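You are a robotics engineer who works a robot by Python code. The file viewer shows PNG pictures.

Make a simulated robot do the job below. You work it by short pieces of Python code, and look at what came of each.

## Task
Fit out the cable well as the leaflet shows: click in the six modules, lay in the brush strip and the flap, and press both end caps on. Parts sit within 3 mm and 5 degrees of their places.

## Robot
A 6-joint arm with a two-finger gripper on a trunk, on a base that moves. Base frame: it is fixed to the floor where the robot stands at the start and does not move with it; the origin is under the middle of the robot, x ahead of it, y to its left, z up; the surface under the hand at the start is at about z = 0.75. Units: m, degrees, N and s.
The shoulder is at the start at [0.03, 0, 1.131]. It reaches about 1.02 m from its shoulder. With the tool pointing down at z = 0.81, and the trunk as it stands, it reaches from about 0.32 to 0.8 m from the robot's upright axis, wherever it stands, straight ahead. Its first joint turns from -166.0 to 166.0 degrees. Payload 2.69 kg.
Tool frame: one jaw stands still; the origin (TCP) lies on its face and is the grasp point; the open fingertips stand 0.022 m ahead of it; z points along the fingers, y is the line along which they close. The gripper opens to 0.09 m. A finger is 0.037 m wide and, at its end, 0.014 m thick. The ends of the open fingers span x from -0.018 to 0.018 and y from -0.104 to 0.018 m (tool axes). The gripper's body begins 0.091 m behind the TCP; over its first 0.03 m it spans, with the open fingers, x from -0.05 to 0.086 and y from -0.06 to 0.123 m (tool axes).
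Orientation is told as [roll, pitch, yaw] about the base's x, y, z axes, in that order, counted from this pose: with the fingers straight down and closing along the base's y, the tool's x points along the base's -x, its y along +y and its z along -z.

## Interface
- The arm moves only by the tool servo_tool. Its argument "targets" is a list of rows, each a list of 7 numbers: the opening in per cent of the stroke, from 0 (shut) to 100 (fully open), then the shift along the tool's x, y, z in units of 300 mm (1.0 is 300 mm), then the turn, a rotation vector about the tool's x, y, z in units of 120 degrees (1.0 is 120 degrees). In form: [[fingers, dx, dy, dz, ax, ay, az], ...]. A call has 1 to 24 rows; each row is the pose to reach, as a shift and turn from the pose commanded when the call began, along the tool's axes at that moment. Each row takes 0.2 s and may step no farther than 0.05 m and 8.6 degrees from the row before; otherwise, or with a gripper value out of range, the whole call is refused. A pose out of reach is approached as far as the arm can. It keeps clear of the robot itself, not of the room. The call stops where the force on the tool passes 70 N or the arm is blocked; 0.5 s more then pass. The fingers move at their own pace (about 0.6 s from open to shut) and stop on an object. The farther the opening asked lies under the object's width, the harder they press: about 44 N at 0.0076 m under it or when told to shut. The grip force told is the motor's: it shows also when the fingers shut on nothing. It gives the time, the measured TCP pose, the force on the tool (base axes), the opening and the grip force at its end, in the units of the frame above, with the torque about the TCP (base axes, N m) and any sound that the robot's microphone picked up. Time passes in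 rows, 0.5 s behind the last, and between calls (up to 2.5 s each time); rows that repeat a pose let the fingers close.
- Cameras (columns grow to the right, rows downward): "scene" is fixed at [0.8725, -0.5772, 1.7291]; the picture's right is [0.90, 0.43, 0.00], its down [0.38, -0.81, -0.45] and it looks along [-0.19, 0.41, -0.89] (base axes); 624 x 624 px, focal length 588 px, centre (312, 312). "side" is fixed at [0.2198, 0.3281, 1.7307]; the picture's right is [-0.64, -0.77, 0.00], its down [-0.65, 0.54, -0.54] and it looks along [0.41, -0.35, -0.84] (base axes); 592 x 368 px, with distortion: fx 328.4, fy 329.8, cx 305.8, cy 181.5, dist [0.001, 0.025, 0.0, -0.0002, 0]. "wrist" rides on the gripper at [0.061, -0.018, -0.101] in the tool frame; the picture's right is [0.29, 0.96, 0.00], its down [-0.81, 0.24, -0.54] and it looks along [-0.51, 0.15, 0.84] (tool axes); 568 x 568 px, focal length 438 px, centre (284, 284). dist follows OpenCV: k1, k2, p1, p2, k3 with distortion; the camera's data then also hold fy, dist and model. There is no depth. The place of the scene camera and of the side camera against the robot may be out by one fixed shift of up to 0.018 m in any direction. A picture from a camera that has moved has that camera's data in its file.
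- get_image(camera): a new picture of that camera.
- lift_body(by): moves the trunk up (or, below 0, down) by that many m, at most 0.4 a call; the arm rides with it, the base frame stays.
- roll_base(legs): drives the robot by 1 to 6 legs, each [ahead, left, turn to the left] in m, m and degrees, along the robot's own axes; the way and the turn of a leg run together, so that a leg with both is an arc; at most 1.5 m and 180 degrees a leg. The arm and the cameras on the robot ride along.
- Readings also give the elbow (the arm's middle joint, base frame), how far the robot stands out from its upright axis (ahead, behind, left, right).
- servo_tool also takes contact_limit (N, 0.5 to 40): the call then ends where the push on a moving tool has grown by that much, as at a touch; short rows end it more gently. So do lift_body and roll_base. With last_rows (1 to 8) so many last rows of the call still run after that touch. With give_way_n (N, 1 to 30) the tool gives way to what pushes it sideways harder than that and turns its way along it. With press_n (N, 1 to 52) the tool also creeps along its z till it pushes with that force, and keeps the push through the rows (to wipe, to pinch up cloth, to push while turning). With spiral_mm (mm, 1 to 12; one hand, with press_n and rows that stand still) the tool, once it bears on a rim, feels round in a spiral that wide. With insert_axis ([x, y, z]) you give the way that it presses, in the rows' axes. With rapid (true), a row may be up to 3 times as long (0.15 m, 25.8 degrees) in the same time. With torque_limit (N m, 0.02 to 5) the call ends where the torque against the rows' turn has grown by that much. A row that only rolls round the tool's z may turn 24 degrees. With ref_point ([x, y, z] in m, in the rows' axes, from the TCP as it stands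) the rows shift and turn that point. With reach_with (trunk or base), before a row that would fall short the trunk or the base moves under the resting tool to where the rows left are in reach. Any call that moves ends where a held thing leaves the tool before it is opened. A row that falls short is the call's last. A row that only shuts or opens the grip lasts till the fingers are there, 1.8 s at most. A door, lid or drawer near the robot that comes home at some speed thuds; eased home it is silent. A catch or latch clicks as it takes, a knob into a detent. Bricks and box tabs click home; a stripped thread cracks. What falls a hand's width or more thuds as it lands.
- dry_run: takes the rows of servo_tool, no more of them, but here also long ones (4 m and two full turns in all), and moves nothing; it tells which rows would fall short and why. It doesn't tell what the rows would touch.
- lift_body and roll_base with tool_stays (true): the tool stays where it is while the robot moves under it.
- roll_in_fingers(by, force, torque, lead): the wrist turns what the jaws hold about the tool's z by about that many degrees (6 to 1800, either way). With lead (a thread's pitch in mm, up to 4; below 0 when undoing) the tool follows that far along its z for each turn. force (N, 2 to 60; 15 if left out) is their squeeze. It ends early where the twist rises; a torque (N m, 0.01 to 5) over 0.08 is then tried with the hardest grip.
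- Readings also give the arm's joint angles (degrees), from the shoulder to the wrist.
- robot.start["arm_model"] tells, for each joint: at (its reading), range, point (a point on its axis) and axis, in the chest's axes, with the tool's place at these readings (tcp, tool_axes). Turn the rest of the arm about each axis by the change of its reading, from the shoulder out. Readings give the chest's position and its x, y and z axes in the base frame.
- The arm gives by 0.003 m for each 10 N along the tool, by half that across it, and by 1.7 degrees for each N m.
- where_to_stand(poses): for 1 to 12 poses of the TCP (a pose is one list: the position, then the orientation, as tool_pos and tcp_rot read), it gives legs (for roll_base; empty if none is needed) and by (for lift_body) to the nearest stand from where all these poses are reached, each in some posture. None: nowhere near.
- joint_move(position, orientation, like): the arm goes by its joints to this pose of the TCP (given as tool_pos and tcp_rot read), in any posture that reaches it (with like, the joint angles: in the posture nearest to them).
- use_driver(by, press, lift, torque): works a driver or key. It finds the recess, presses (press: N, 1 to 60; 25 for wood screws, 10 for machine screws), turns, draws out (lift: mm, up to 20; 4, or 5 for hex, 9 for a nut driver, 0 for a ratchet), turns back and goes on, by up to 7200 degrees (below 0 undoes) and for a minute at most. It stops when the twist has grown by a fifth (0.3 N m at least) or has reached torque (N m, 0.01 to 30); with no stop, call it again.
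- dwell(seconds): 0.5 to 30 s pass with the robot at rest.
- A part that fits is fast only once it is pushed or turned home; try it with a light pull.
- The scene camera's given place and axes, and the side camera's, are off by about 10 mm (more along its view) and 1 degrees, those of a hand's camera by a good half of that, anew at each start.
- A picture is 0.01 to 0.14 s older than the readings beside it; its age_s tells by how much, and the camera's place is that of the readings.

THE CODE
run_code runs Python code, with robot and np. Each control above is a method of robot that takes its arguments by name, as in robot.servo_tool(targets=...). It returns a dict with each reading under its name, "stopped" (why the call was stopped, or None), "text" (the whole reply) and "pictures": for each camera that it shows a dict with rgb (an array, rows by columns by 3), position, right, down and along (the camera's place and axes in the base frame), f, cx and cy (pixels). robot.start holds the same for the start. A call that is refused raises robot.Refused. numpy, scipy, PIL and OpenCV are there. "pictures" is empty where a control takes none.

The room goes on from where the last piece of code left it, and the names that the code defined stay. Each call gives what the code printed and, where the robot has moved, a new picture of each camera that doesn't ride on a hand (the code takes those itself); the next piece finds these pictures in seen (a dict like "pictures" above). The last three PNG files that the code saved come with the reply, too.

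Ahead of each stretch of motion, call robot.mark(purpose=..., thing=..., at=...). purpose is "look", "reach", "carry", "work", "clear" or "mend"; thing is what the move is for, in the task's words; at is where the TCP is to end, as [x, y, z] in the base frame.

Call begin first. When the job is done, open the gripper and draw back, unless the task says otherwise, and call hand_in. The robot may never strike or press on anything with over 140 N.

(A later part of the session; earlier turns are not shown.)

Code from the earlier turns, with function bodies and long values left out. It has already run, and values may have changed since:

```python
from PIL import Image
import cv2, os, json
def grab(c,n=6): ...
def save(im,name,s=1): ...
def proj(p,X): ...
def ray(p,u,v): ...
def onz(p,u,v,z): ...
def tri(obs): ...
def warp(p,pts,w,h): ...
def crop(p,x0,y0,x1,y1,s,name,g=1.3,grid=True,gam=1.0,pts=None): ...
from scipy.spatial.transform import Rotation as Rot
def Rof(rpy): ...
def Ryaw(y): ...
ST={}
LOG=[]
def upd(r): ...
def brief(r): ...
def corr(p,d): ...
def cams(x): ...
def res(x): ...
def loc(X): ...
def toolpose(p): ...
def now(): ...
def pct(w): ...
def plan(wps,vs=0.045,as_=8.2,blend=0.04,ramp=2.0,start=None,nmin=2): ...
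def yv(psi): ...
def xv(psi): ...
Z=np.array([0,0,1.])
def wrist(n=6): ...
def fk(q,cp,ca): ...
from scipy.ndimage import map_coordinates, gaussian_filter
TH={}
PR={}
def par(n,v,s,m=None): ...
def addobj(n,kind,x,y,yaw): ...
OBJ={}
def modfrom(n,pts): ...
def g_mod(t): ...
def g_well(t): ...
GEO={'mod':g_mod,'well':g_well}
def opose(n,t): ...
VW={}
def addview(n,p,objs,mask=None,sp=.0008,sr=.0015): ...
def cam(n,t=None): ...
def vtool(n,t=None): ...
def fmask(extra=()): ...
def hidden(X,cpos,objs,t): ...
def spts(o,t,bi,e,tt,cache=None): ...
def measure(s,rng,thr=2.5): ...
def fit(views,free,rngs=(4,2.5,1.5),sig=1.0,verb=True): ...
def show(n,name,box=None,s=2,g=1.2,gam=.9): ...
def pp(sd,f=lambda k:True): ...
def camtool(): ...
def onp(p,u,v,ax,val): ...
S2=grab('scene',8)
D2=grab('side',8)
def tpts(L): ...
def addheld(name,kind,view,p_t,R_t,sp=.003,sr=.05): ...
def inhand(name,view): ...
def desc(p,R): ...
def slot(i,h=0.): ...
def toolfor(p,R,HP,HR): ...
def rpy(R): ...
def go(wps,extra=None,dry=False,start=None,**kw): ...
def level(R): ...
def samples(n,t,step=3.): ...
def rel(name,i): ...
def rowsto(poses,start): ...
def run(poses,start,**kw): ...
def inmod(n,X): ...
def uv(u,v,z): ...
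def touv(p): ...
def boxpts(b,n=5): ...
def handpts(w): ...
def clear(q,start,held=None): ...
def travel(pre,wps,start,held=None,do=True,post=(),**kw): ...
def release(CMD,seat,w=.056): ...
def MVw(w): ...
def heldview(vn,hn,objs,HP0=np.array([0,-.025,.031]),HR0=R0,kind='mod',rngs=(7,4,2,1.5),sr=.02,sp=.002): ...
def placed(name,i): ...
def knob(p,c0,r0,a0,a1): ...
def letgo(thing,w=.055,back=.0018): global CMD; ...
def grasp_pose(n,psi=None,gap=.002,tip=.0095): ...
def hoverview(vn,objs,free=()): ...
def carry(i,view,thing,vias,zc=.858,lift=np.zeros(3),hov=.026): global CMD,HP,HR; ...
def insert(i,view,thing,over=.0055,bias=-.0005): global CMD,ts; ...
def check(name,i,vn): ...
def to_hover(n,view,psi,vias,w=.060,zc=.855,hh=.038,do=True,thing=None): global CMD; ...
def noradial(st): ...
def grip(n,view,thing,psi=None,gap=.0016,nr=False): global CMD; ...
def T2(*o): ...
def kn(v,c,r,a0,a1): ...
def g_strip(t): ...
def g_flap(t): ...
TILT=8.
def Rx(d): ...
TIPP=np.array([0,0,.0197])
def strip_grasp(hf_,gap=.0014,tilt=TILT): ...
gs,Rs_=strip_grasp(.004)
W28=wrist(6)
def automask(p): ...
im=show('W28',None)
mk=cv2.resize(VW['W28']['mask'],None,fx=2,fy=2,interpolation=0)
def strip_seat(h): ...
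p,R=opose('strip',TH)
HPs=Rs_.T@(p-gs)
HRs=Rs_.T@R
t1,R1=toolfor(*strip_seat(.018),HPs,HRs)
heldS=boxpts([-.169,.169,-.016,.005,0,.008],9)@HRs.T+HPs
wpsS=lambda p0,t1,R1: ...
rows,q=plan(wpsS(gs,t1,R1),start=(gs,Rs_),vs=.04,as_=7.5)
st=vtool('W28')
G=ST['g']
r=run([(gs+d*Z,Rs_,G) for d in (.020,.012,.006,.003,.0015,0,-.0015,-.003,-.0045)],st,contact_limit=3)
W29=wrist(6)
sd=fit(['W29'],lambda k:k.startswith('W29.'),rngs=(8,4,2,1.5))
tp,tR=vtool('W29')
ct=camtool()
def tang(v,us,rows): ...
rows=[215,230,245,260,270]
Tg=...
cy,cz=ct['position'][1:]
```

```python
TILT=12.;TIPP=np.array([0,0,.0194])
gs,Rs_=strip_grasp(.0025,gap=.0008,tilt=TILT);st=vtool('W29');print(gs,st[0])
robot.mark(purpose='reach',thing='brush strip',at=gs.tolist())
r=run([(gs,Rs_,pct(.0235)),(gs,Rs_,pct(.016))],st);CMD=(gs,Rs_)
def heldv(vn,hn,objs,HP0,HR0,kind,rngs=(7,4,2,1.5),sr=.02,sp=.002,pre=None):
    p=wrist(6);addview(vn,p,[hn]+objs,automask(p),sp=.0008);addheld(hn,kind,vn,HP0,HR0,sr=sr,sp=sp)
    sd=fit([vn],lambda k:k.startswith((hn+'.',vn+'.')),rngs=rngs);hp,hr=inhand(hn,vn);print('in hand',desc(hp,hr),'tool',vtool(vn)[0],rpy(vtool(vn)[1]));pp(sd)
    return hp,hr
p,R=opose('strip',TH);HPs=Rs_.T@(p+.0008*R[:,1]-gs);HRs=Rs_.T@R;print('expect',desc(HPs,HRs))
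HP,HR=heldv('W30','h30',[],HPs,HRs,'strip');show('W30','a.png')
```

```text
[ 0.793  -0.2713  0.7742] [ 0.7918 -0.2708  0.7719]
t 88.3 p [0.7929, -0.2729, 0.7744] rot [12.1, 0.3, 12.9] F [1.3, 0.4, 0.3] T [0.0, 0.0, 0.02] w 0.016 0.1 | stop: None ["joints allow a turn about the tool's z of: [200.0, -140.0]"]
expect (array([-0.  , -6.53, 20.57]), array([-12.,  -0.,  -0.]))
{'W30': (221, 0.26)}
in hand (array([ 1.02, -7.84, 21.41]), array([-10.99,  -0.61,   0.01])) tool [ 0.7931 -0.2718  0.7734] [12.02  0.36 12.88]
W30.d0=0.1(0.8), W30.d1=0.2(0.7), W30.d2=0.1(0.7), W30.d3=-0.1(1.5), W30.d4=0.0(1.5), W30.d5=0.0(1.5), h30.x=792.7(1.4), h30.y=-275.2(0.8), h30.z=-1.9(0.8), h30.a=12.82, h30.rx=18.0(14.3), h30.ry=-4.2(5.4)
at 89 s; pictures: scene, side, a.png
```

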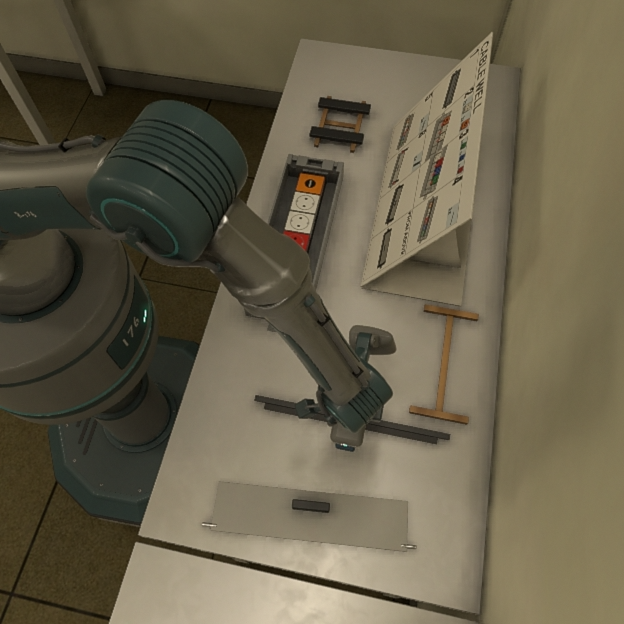

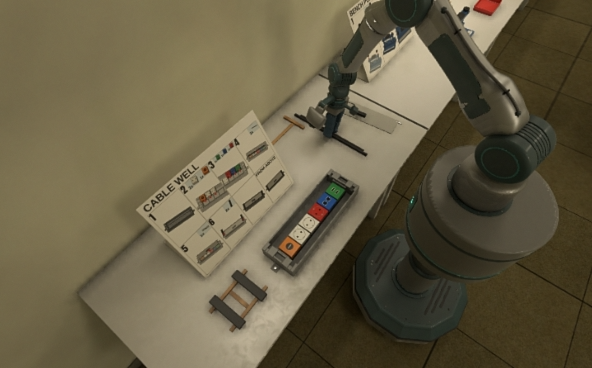

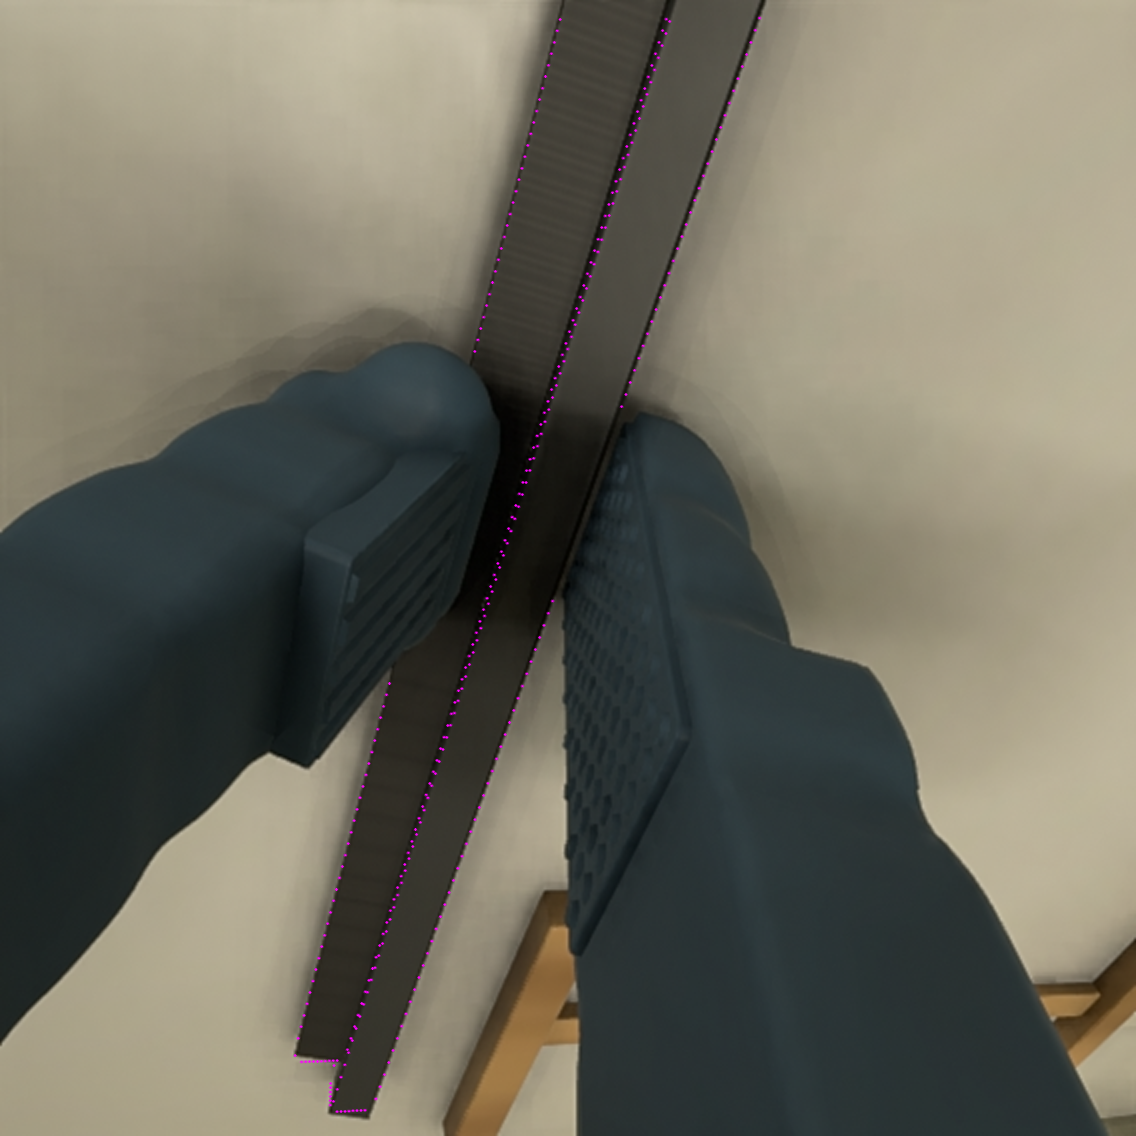

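```python
best=[]
for roll in (0,6,12,18):
    p,R=opose('strip',TH);Rr=R@Rx(roll);pr_=p+R@np.array([0,-.0049,0])+Rr@np.array([0,.0049,0]);tp,tR=VW['W30']['p']['tp'],VW['W30']['p']['tR']
    for i in range(6): TH[f'W30.d{i}']=0
    addheld('h30','strip','W30',tR.T@(pr_-tp),tR.T@Rr,sr=.002,sp=.0005);PR['h30.rx']=(TH['h30.rx'],.2);PR['h30.y']=(TH['h30.y'],.002);PR['h30.a']=(TH['h30.a'],.01)
    sd=fit(['W30'],lambda k:k.startswith(('h30.','W30.')),rngs=(6,4,2,1.5));pp(sd);print(inmod('strip',opose('h30',TH)[0]),inmod('strip',vtool('W30')[0]))
    best.append({k:TH[k] for k in sd})
TH.update(best[2])
a=show('W30',None,(130,480,230,568),9,g=1.5,gam=.5);b=crop(W29,130,480,230,568,9,None,g=1.5,gam=.5)
Image.fromarray(np.hstack([a,b])).save('a.png')
crop(VW['W30']['p'],170,130,350,350,5,'b.png',g=1.9,gam=.5)
```

```text
{'W30': (220, 0.14)}
W30.d0=0.4(0.7), W30.d1=0.2(0.7), W30.d2=0.8(0.5), W30.d3=0.1(1.5), W30.d4=-0.5(1.4), W30.d5=-0.1(1.5), h30.x=793.5(0.5), h30.y=-275.5(0.8), h30.z=-0.3(0.4), h30.a=12.95, h30.rx=7.7(18.0), h30.ry=0.8(1.8)
[-0.4 -1.3 -0.3] [ 0.3  2.4 21.3]
{'W30': (204, 0.13)}
W30.d0=0.1(0.7), W30.d1=0.2(0.7), W30.d2=0.8(0.5), W30.d3=0.1(1.5), W30.d4=-0.4(1.4), W30.d5=-0.1(1.5), h30.x=793.6(0.5), h30.y=-275.6(0.8), h30.z=0.2(0.4), h30.a=12.97, h30.rx=-2.5(16.5), h30.ry=0.7(1.7)
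[-0.3 -1.4  0.2] [-0.   2.5 21.3]
{'W30': (204, 0.14)}
W30.d0=0.1(0.7), W30.d1=0.2(0.7), W30.d2=1.2(0.5), W30.d3=0.1(1.5), W30.d4=-0.4(1.4), W30.d5=-0.1(1.5), h30.x=793.7(0.5), h30.y=-275.6(0.8), h30.z=0.6(0.4), h30.a=12.97, h30.rx=-2.4(16.4), h30.ry=0.7(1.7)
[-0.3 -1.5  0.6] [-0.   2.5 21.6]
{'W30': (152, 0.13)}
W30.d0=0.5(0.7), W30.d1=0.0(0.7), W30.d2=-0.5(0.6), W30.d3=0.2(1.5), W30.d4=-0.7(1.4), W30.d5=-0.1(1.5), h30.x=793.5(0.5), h30.y=-274.5(0.8), h30.z=1.7(0.5), h30.a=12.98, h30.rx=348.3(28.3), h30.ry=1.2(1.8)
[-0.2 -0.4  1.7] [ 0.4  2.2 19.9]
at 89 s; pictures: a.png, b.png
```

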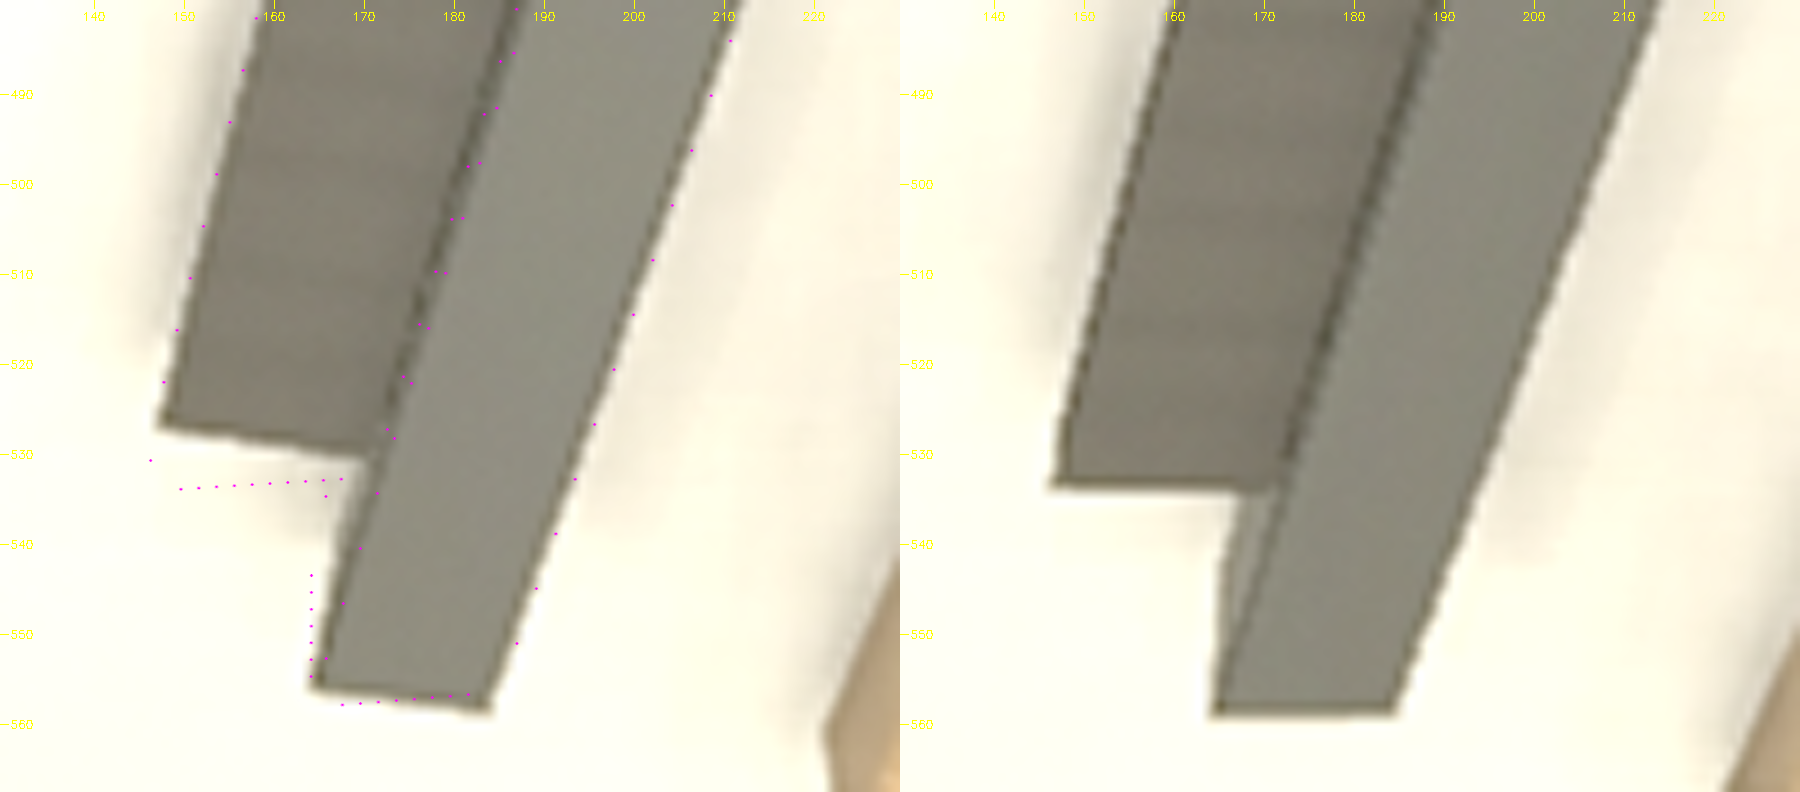

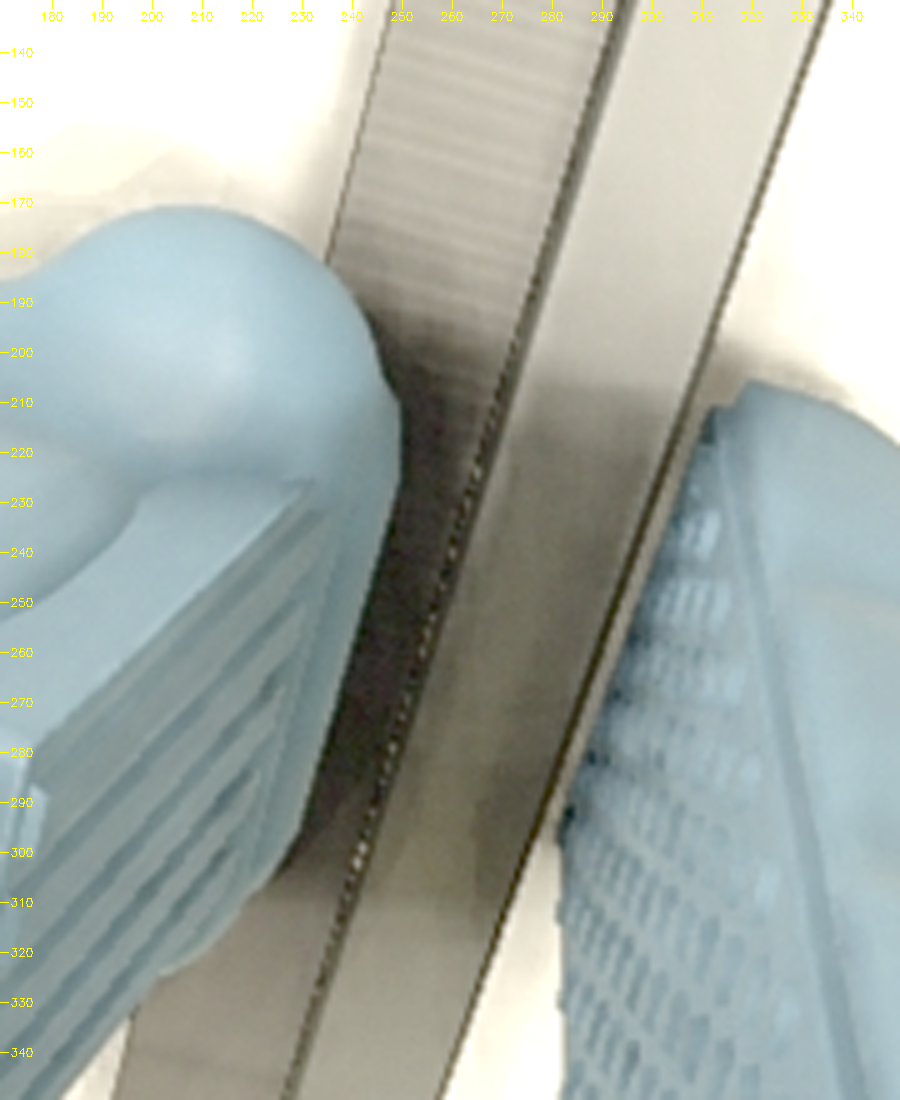

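```python
TH.update(best[3]);TH['W30.d2']=0.0002
st=vtool('W30');TILT=16.
gs,Rs_=strip_grasp(.0040,gap=.0008,tilt=TILT);print(inmod('strip',gs),inmod('strip',st[0]))
robot.mark(purpose='mend',thing='brush strip',at=gs.tolist())
r=run([(gs,Rs_,pct(.0235)),(gs,Rs_,pct(.0235))],st);CMD=(gs,Rs_)
W31=wrist(6);addview('W31',W31,['strip'],automask(W31),sp=.0008)
sd=fit(['W31'],lambda k:k.startswith('W31.'),rngs=(8,4,2,1.5));pp(sd);tp,tR=vtool('W31');print(inmod('strip',tp),rpy(tR),'fixed tip in strip frame',inmod('strip',tp+tR@TIPP))
show('W31','a.png');show('W31','b.png',(110,470,230,568),8,g=1.5,gam=.5)
```

```text
[ 0.   1.6 22.6] [ 0.4  2.2 20.7]
t 89.4 p [0.7922, -0.2716, 0.7755] rot [15.9, 0.0, 12.4] F [0.0, 0.4, 0.5] T [0.02, 0.04, 0.02] w 0.0231 0.0 | stop: None ["joints allow a turn about the tool's z of: [210.0, -130.0]"]
{'W31': (213, 0.18)}
W31.d0=-0.5(0.7), W31.d1=3.0(0.2), W31.d2=1.3(0.3), W31.d3=0.2(1.5), W31.d4=-0.0(1.3), W31.d5=-1.4(0.7)
[-0.1  4.2 24.7] [15.92  0.02 12.26] fixed tip in strip frame [-0.   9.5  6. ]
at 89 s; pictures: scene, side, a.png, b.png
```

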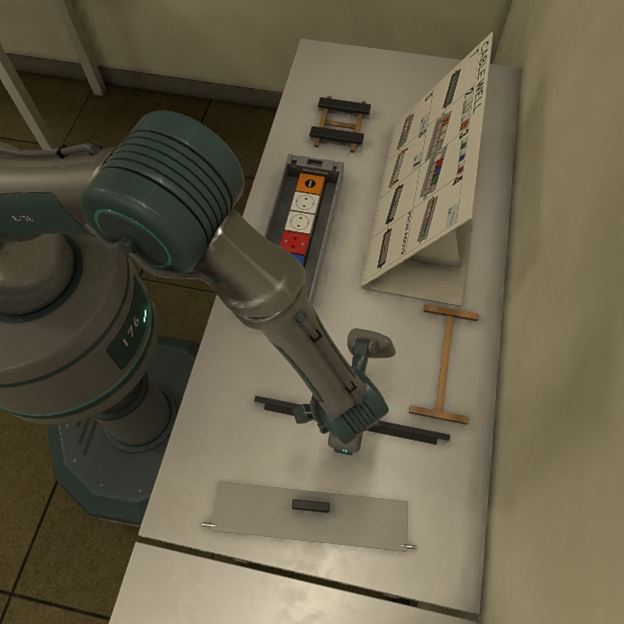

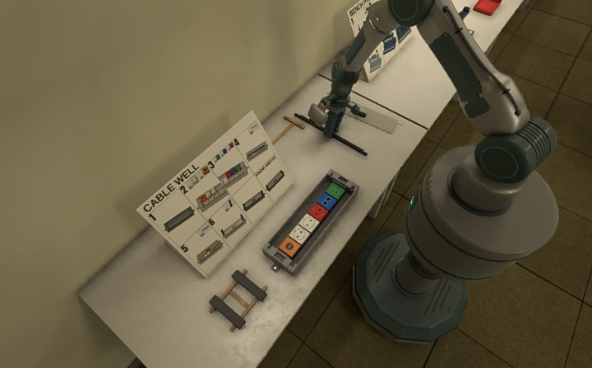

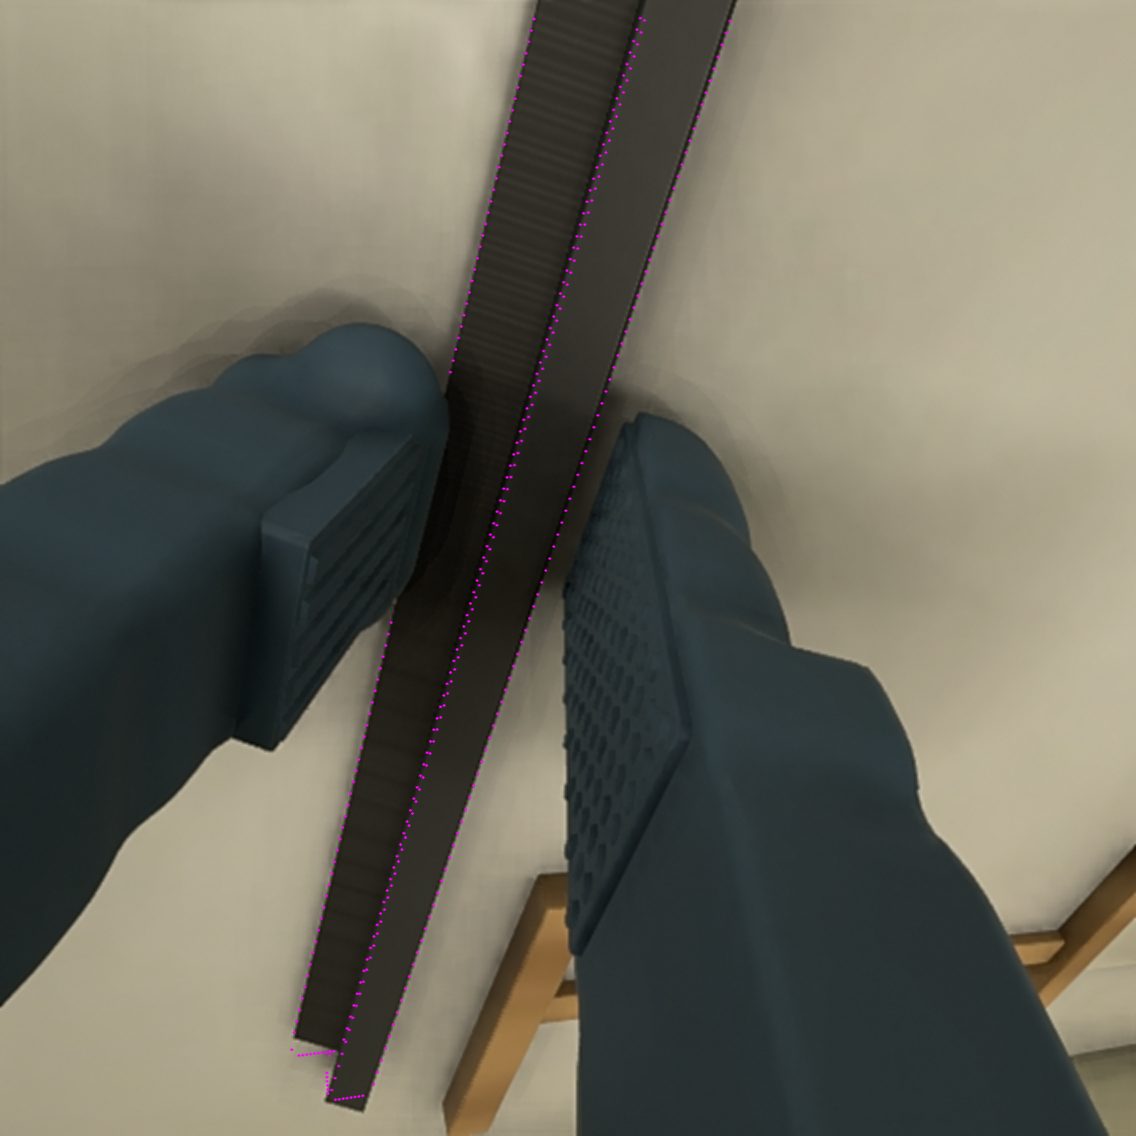

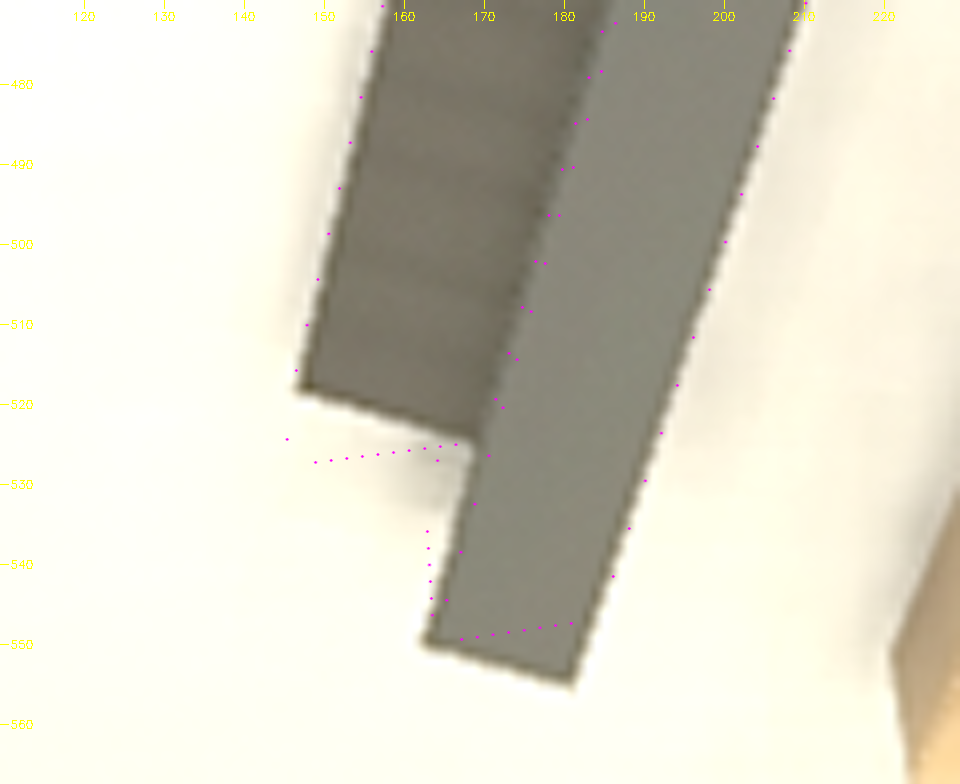

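```python
def g_strip(t): return [([-t['sL'],t['sL'],-t['sw'],t['sw'],0,t['sh']],'sil'),([-t['bL'],t['bL'],-t['bw'],-t['sw'],t['b0'],t['b1']],'sil')]
GEO['strip']=g_strip
def rolled(name,roll,dy=0,sy=.002):
    p,R=opose('strip',TH);Rr=R@Rx(roll);q=p+R@np.array([0,-.0049+dy,0])+Rr@np.array([0,.0049,0])
    OBJ[name]='strip';par(name+'.x',q[0],.001);par(name+'.y',q[1],sy);par(name+'.z',q[2]-TH['zt'],.0001);par(name+'.a',TH['strip.a'],.01);par(name+'.rx',np.radians(roll),.03);par(name+'.ry',0,.0003)
rolled('s31',20);VW['W31']['objs']=['s31']
for i in range(6): TH[f'W31.d{i}']=0
S31=grab('scene',8);m=np.zeros((624,624),np.uint8);m[380:460,288:392]=1;addview('S31',S31,['s31'],m)
sd=fit(['W31','S31'],lambda k:k.startswith(('W31.','s31.')),rngs=(6,4,2,1.5));pp(sd)
tp,tR=vtool('W31');p,R=opose('s31',TH)
print('tcp',inmod('strip',tp),'tip',inmod('strip',tp+tR@TIPP),rpy(tR))
for nm,q in dict(pivot=(-.0049,0),outer_top=(.0049,.0082),outer_bot=(.0049,0),brush_top=(-.0158,.0068),brush_bot=(-.0158,.0038)).items(): print(nm,inmod('strip',p+R@np.array([0,*q])))
a=show('W31',None,(110,470,230,568),7,g=1.5,gam=.5);b=show('W31',None,(180,0,380,171),4,g=1.5,gam=.5)
Image.fromarray(np.hstack([a[:684],b[:684]])).save('a.png');show('S31','b.png',(240,380,470,455),7)
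```

```text
{'W31': (238, 0.54), 'S31': (80, 0.21)}
W31.d0=-0.0(0.6), W31.d1=1.2(0.3), W31.d2=0.4(0.4), W31.d3=0.1(1.5), W31.d4=-0.4(1.3), W31.d5=-0.1(1.2), s31.x=793.5(0.6), s31.y=-274.6(0.3), s31.z=1.7(0.1), s31.a=12.93, s31.rx=362.4(17.9), s31.ry=0.0(0.3)
tcp [-0.   2.3 23.8] tip [0.  7.6 5.1] [15.91 -0.01 12.34]
pivot [-0.2 -5.  -0.1]
outer_top [-0.3  1.3 11.1]
outer_bot [-0.3  4.2  3.4]
brush_top [ -0.2 -17.6   2.4]
brush_bot [ -0.2 -16.5  -0.4]
at 89 s; pictures: a.png, b.png
```

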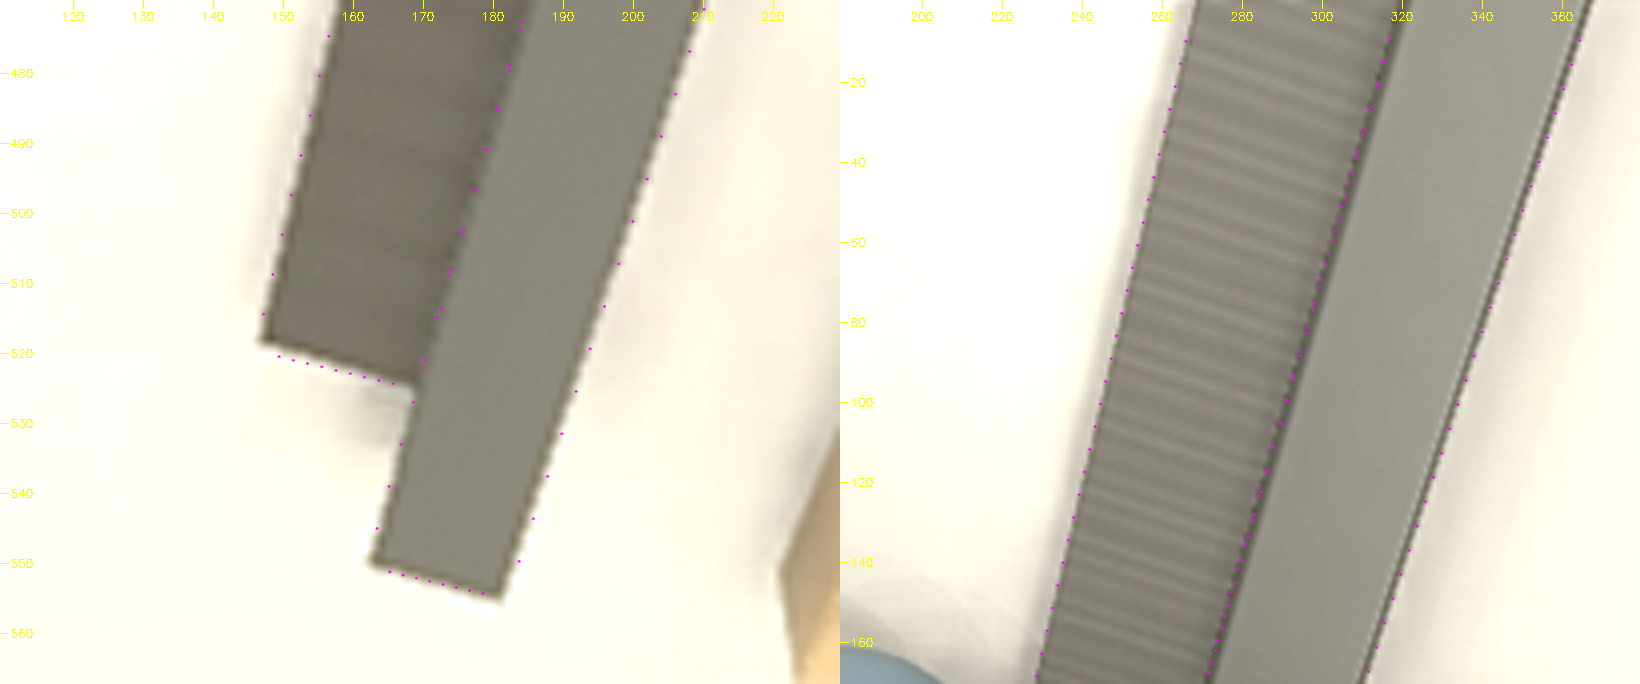

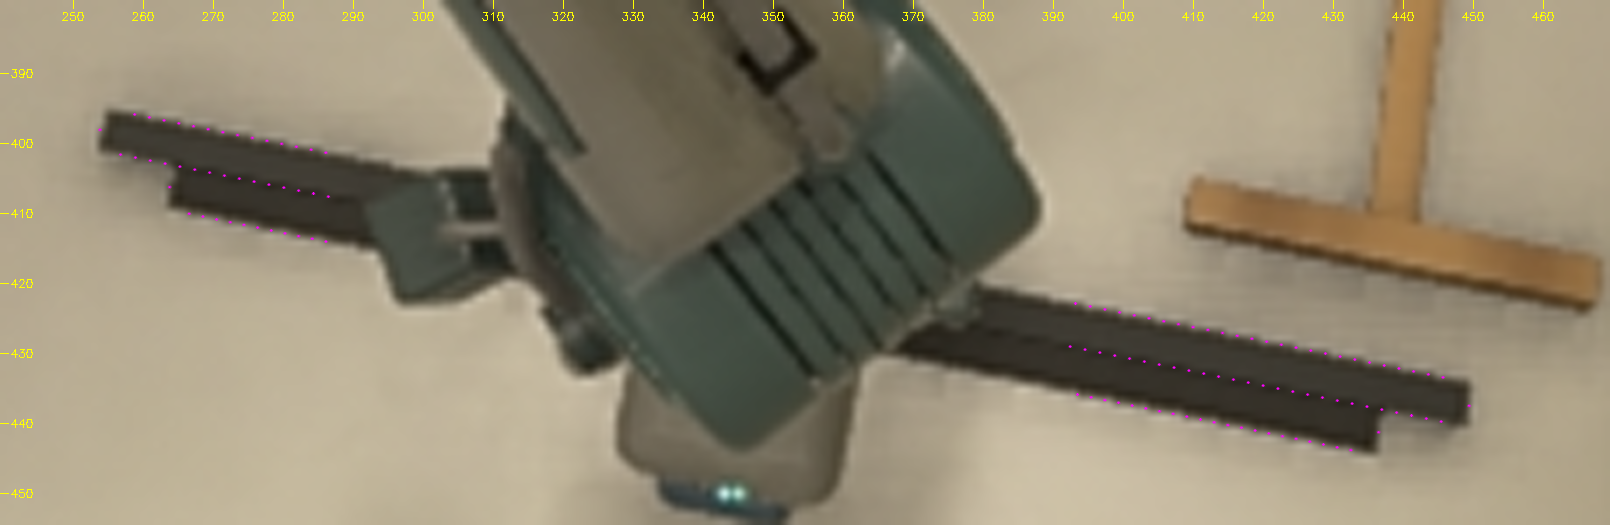

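```python
rolled('s30',11,sy=.0003);VW['W30']['objs']=['s30'];PR['s30.rx']=(TH['s30.rx'],.1)
for i in range(6): TH[f'W30.d{i}']=0
def g_strip2(t): return [([-t['sL'],t['sL'],-t['sw'],t['sw'],0,t['sh']],'sil'),([-t['bL'],t['bL'],-t['bw'],-t['sw'],t['b0'],t['b1']],'sil')]
for it in range(2):
    sd=fit(['W30'],lambda k:k.startswith(('W30.','s30.')),rngs=(4,2,1.5));pp(sd)
    PR['s30.z']=(.0049*np.sin(TH['s30.rx']),.0001)
tp,tR=vtool('W30');p,R=opose('s30',TH)
print('tcp',inmod('strip',tp),'tip',inmod('strip',tp+tR@TIPP),rpy(tR))
for nm,q in dict(pivot=(-.0049,0),outer_top=(.0049,.0082),brush_top=(-.0158,.0068),brush_root=(-.0049,.0068)).items():
    X=p+R@np.array([0,*q]);print(nm,inmod('strip',X),'tool',np.round(tR.T@(X-tp)*1000,1))
show('W30','a.png',(110,470,230,568),7,g=1.5,gam=.5)
# moving finger seen from the side camera now and before
D31=grab('side',10);crop(D31,305,90,365,145,14,'b.png',gam=.7)
print(LOG[-2]['text'])
```

```text
{'W30': (158, 0.27)}
W30.d0=-0.2(0.8), W30.d1=1.7(0.5), W30.d2=1.8(0.4), W30.d3=0.2(1.5), W30.d4=0.0(1.5), W30.d5=-0.0(1.5), s30.x=794.0(0.9), s30.y=-274.4(0.3), s30.z=0.9(0.1), s30.a=12.87, s30.rx=-112.3(33.4), s30.ry=0.0(0.3)
{'W30': (158, 0.24)}
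W30.d0=-0.3(0.7), W30.d1=1.6(0.5), W30.d2=0.7(0.4), W30.d3=0.1(1.5), W30.d4=0.2(1.4), W30.d5=-0.0(1.5), s30.x=794.2(0.8), s30.y=-274.4(0.3), s30.z=-0.6(0.1), s30.a=12.89, s30.rx=-115.0(24.2), s30.ry=-0.0(0.3)
tcp [-0.1  3.8 21.2] tip [-0.2  7.9  2.2] [12.04  0.37 12.87]
pivot [ 0.4 -5.3  0. ] tool [ -0.7 -13.3  18.8]
outer_top [0.4 5.4 7. ] tool [-0.6 -1.4 14.2]
brush_top [  0.5 -15.3   8. ] tool [ -0.6 -21.5   8.9]
brush_root [ 0.4 -4.5  6.8] tool [ -0.6 -11.2  12.4]
time_s: 88.3
tool_pos: [0.7929, -0.2729, 0.7744]
tcp_rot: [12.1, 0.3, 12.9]
wrist_force: [1.3, 0.4, 0.3]
torque: [0.0, 0.0, 0.02]
grip_width: 0.016
gripper_force: 0.1
joint angles: [13.5, 54.3, 0.0, 101.7, 25.2, 28.8, -34.0]
elbow: [0.6168, -0.3236, 1.3366]
joints allow a turn about the tool's z of: [200.0, -140.0]
trunk travel left (down, up): [-0.2, 0.34]
robot x, y, heading: [0.2298, -0.3407, 14.9]
stands out: [0.627, 0.27, 0.27, 0.27]
chest position: [0.2364, -0.3407, 1.131]
chest axes: [[0.9663, 0.2573, -0.0035], [-0.2573, 0.9663, 0.0007], [0.0036, 0.0002, 1.0]]
at 89 s; pictures: a.png, b.png
```

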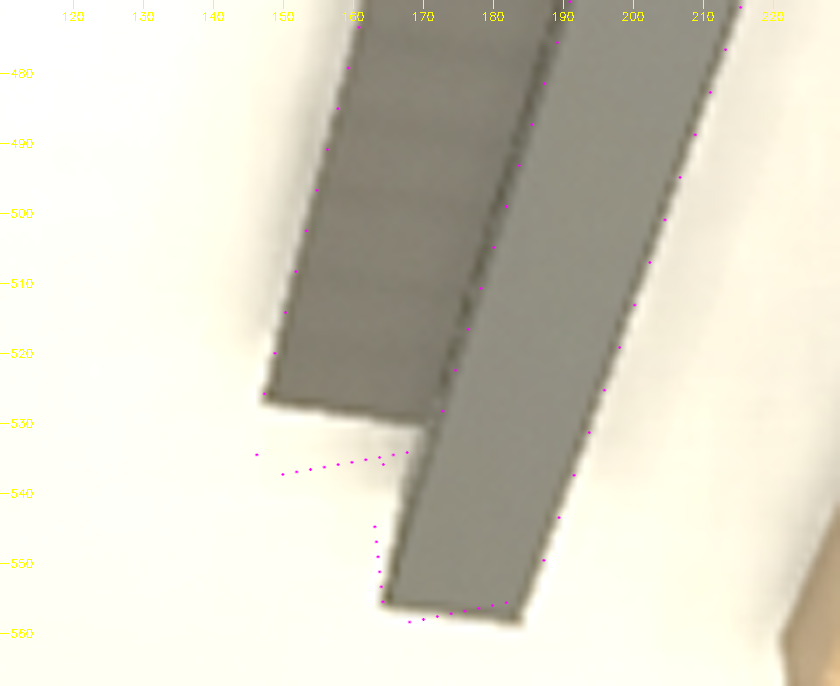

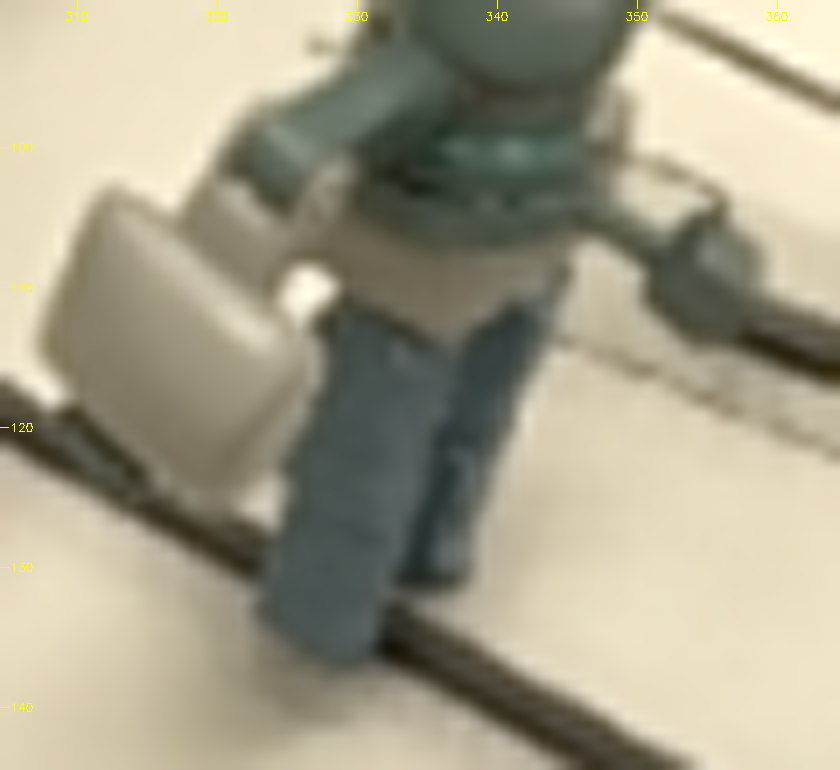

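```python
rolled('s30',10.8,sy=.0003);PR['s30.rx']=(TH['s30.rx'],.001)
for i in range(6): TH[f'W30.d{i}']=0
sd=fit(['W30'],lambda k:k.startswith(('W30.','s30.')),rngs=(4,2,1.5));pp(sd)
tp,tR=vtool('W30');p,R=opose('s30',TH)
print('tcp',inmod('strip',tp),'tip',inmod('strip',tp+tR@TIPP),rpy(tR))
for nm,q in dict(pivot=(-.0049,0),outer_top=(.0049,.0082),brush_top=(-.0158,.0068),brush_root=(-.0049,.0068)).items():
    X=p+R@np.array([0,*q]);print(nm,inmod('strip',X),'tool',np.round(tR.T@(X-tp)*1000,1))
def sph(c,r_,cm,n=24):
    d=c-cm['position'];d/=np.linalg.norm(d);a=np.cross(d,Z);a/=np.linalg.norm(a);b=np.cross(d,a)
    return np.array([c+r_*(a*np.cos(t)+b*np.sin(t)) for t in np.linspace(0,2*np.pi,n,endpoint=False)])
cD=cam('D1');cS=cam('S0');ims=[]
for pic,cm,v,box,s_ in ((D31,cD,'W31',(318,116,346,144),22),(D2,cD,'W2',(300,112,342,150),16),(S2,cS,'W2',(300,320,390,375),10)):
    tp,tR=vtool(v);w=VW[v]['p']['w'];zc=.0049-(w-.037)**2/.187
    pts=np.vstack([sph(tp+tR@np.array([x,-w-.010,zc]),.009,cm) for x in (.0139,-.0139)]+[np.array([[x,y,.0194] for x in(-.0185,.0185) for y in (0,.014)])@tR.T+tp])
    if v=='W31': pts=np.vstack([pts,np.array([[x,y,z] for x in np.linspace(-.06,.06,25) for y,z in ((.0049,0),(-.0158,.0068))])@opose('s31',TH)[1].T+opose('s31',TH)[0]])
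    ims.append(crop(pic,*box,s_,None,gam=.7,pts=proj(cm,pts)))
h=max(i.shape[0] for i in ims);pad=lambda i:np.vstack([i,np.zeros((h-i.shape[0],i.shape[1],3),np.uint8)])
Image.fromarray(np.hstack([pad(i) for i in ims[:2]])).save('a.png');Image.fromarray(ims[2]).save('b.png')
```

```text
{'W30': (138, 0.7)}
W30.d0=0.5(0.7), W30.d1=0.2(0.4), W30.d2=0.9(0.4), W30.d3=0.1(1.5), W30.d4=-0.5(1.4), W30.d5=0.0(1.5), s30.x=792.9(0.8), s30.y=-274.2(0.3), s30.z=0.9(0.1), s30.a=12.68, s30.rx=188.5(1.0), s30.ry=0.0(0.3)
tcp [ 0.3  2.3 21.4] tip [0.2 6.4 2.4] [12.03  0.33 12.88]
pivot [-0.7 -4.8 -0. ] tool [  1.  -11.4  19.5]
outer_top [-0.7  3.3  9.9] tool [ 1.  -1.4 11.5]
brush_top [ -0.7 -16.7   4.6] tool [  1.  -22.2  12.5]
brush_root [-0.7 -6.   6.7] tool [  1.  -11.3  12.7]
at 89 s; pictures: a.png, b.png
```

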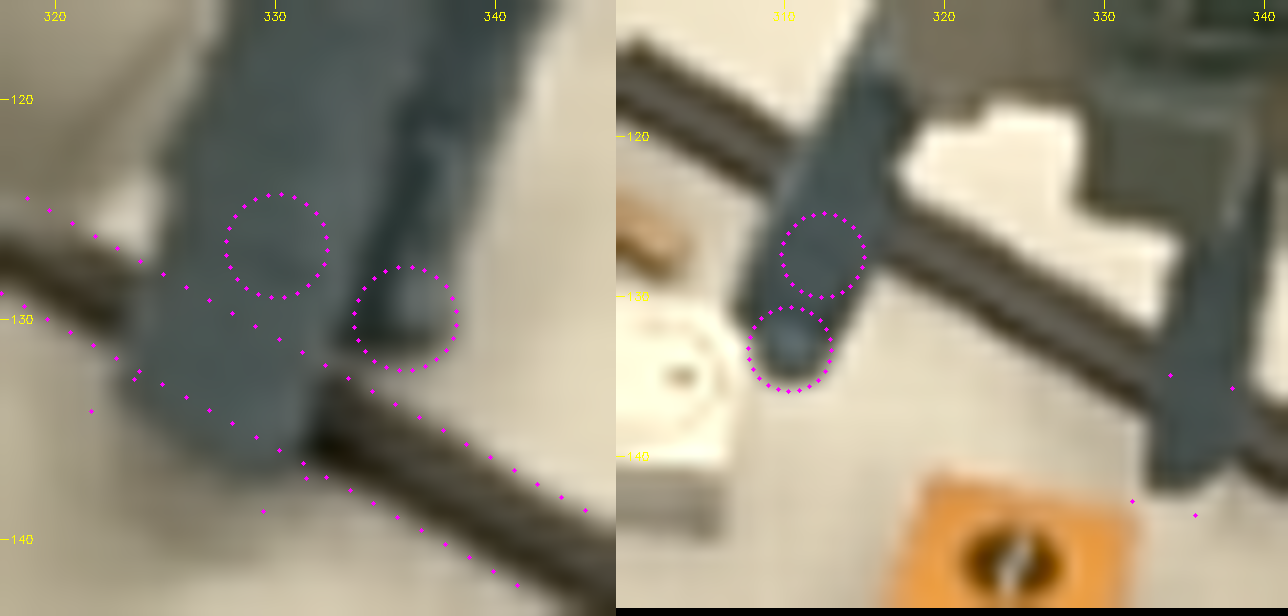

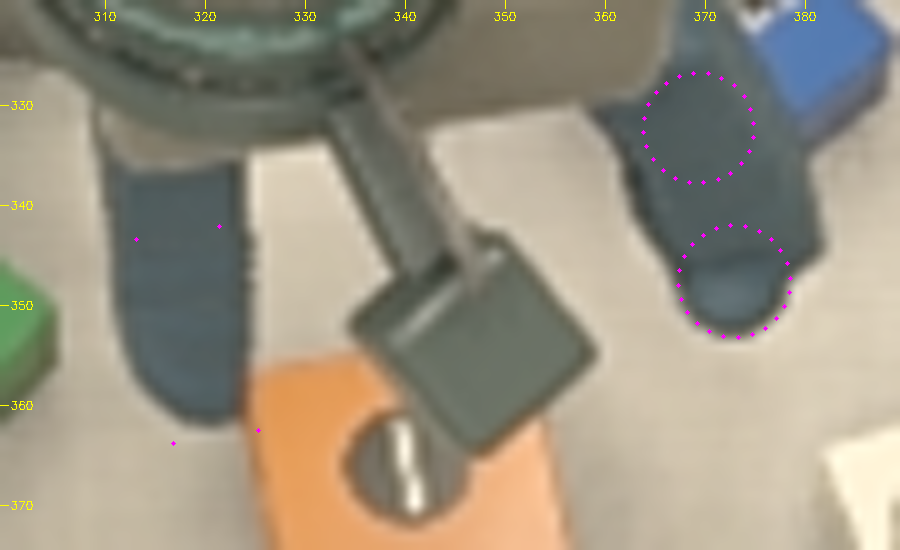

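```python
def tipat(y,z,x=0.,tilt=16.,n='strip'):
    p,R=opose('strip',TH);Rt=Ryaw(np.degrees(TH[n+'.a']))@Rx(-tilt);return p+R@np.array([x,y,z])-Rt@TIPP,Rt
st=vtool('W31');G=ST['g']
path=[(.0076,.0135),(.003,.0145),(-.0015,.0135),(-.0015,.0105),(0,.009),(.0012,.0075)]
poses=[(*tipat(y,z),G) for y,z in path]
robot.mark(purpose='mend',thing='brush strip',at=poses[-1][0].tolist())
r=run(poses,st,contact_limit=6);CMD=poses[-1][:2]
W32=wrist(6);rolled('s32',0);PR['s32.rx']=(0,.003);addview('W32',W32,['s32'],automask(W32),sp=.0008)
S32=grab('scene',8);m=np.zeros((624,624),np.uint8);m[380:470,285:395]=1;addview('S32',S32,['s32'],m)
sd=fit(['W32','S32'],lambda k:k.startswith(('W32.','s32.')),rngs=(6,4,2,1.5));pp(sd)
tp,tR=vtool('W32');print('tip',inmod('s32',tp+tR@TIPP),rpy(tR),'strip moved',inmod('strip',opose('s32',TH)[0]))
show('W32','a.png');show('W32','b.png',(130,470,250,568),8,g=1.5,gam=.5)
```

```text
t 91.0 p [0.7957, -0.279, 0.7799] rot [15.9, 0.1, 12.9] F [-1.2, 0.2, 2.0] T [0.02, 0.01, -0.01] w 0.0231 0.0 | stop: None ["joints allow a turn about the tool's z of: [210.0, -130.0]"]
{'W32': (159, 0.44), 'S32': (75, 0.26)}
s32.x=793.7(0.6), s32.y=-273.6(0.3), s32.z=-0.0(0.1), s32.a=12.73, s32.rx=-0.1(3.0), s32.ry=0.0(0.3), W32.d0=-0.0(0.7), W32.d1=0.3(0.4), W32.d2=0.3(0.4), W32.d3=0.1(1.5), W32.d4=-0.4(1.4), W32.d5=0.9(1.3)
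tip [-0.5 -1.1  9.5] [15.88 -0.   12.94] strip moved [ 0.2  0.5 -0. ]
at 91 s; pictures: scene, side, a.png, b.png
```

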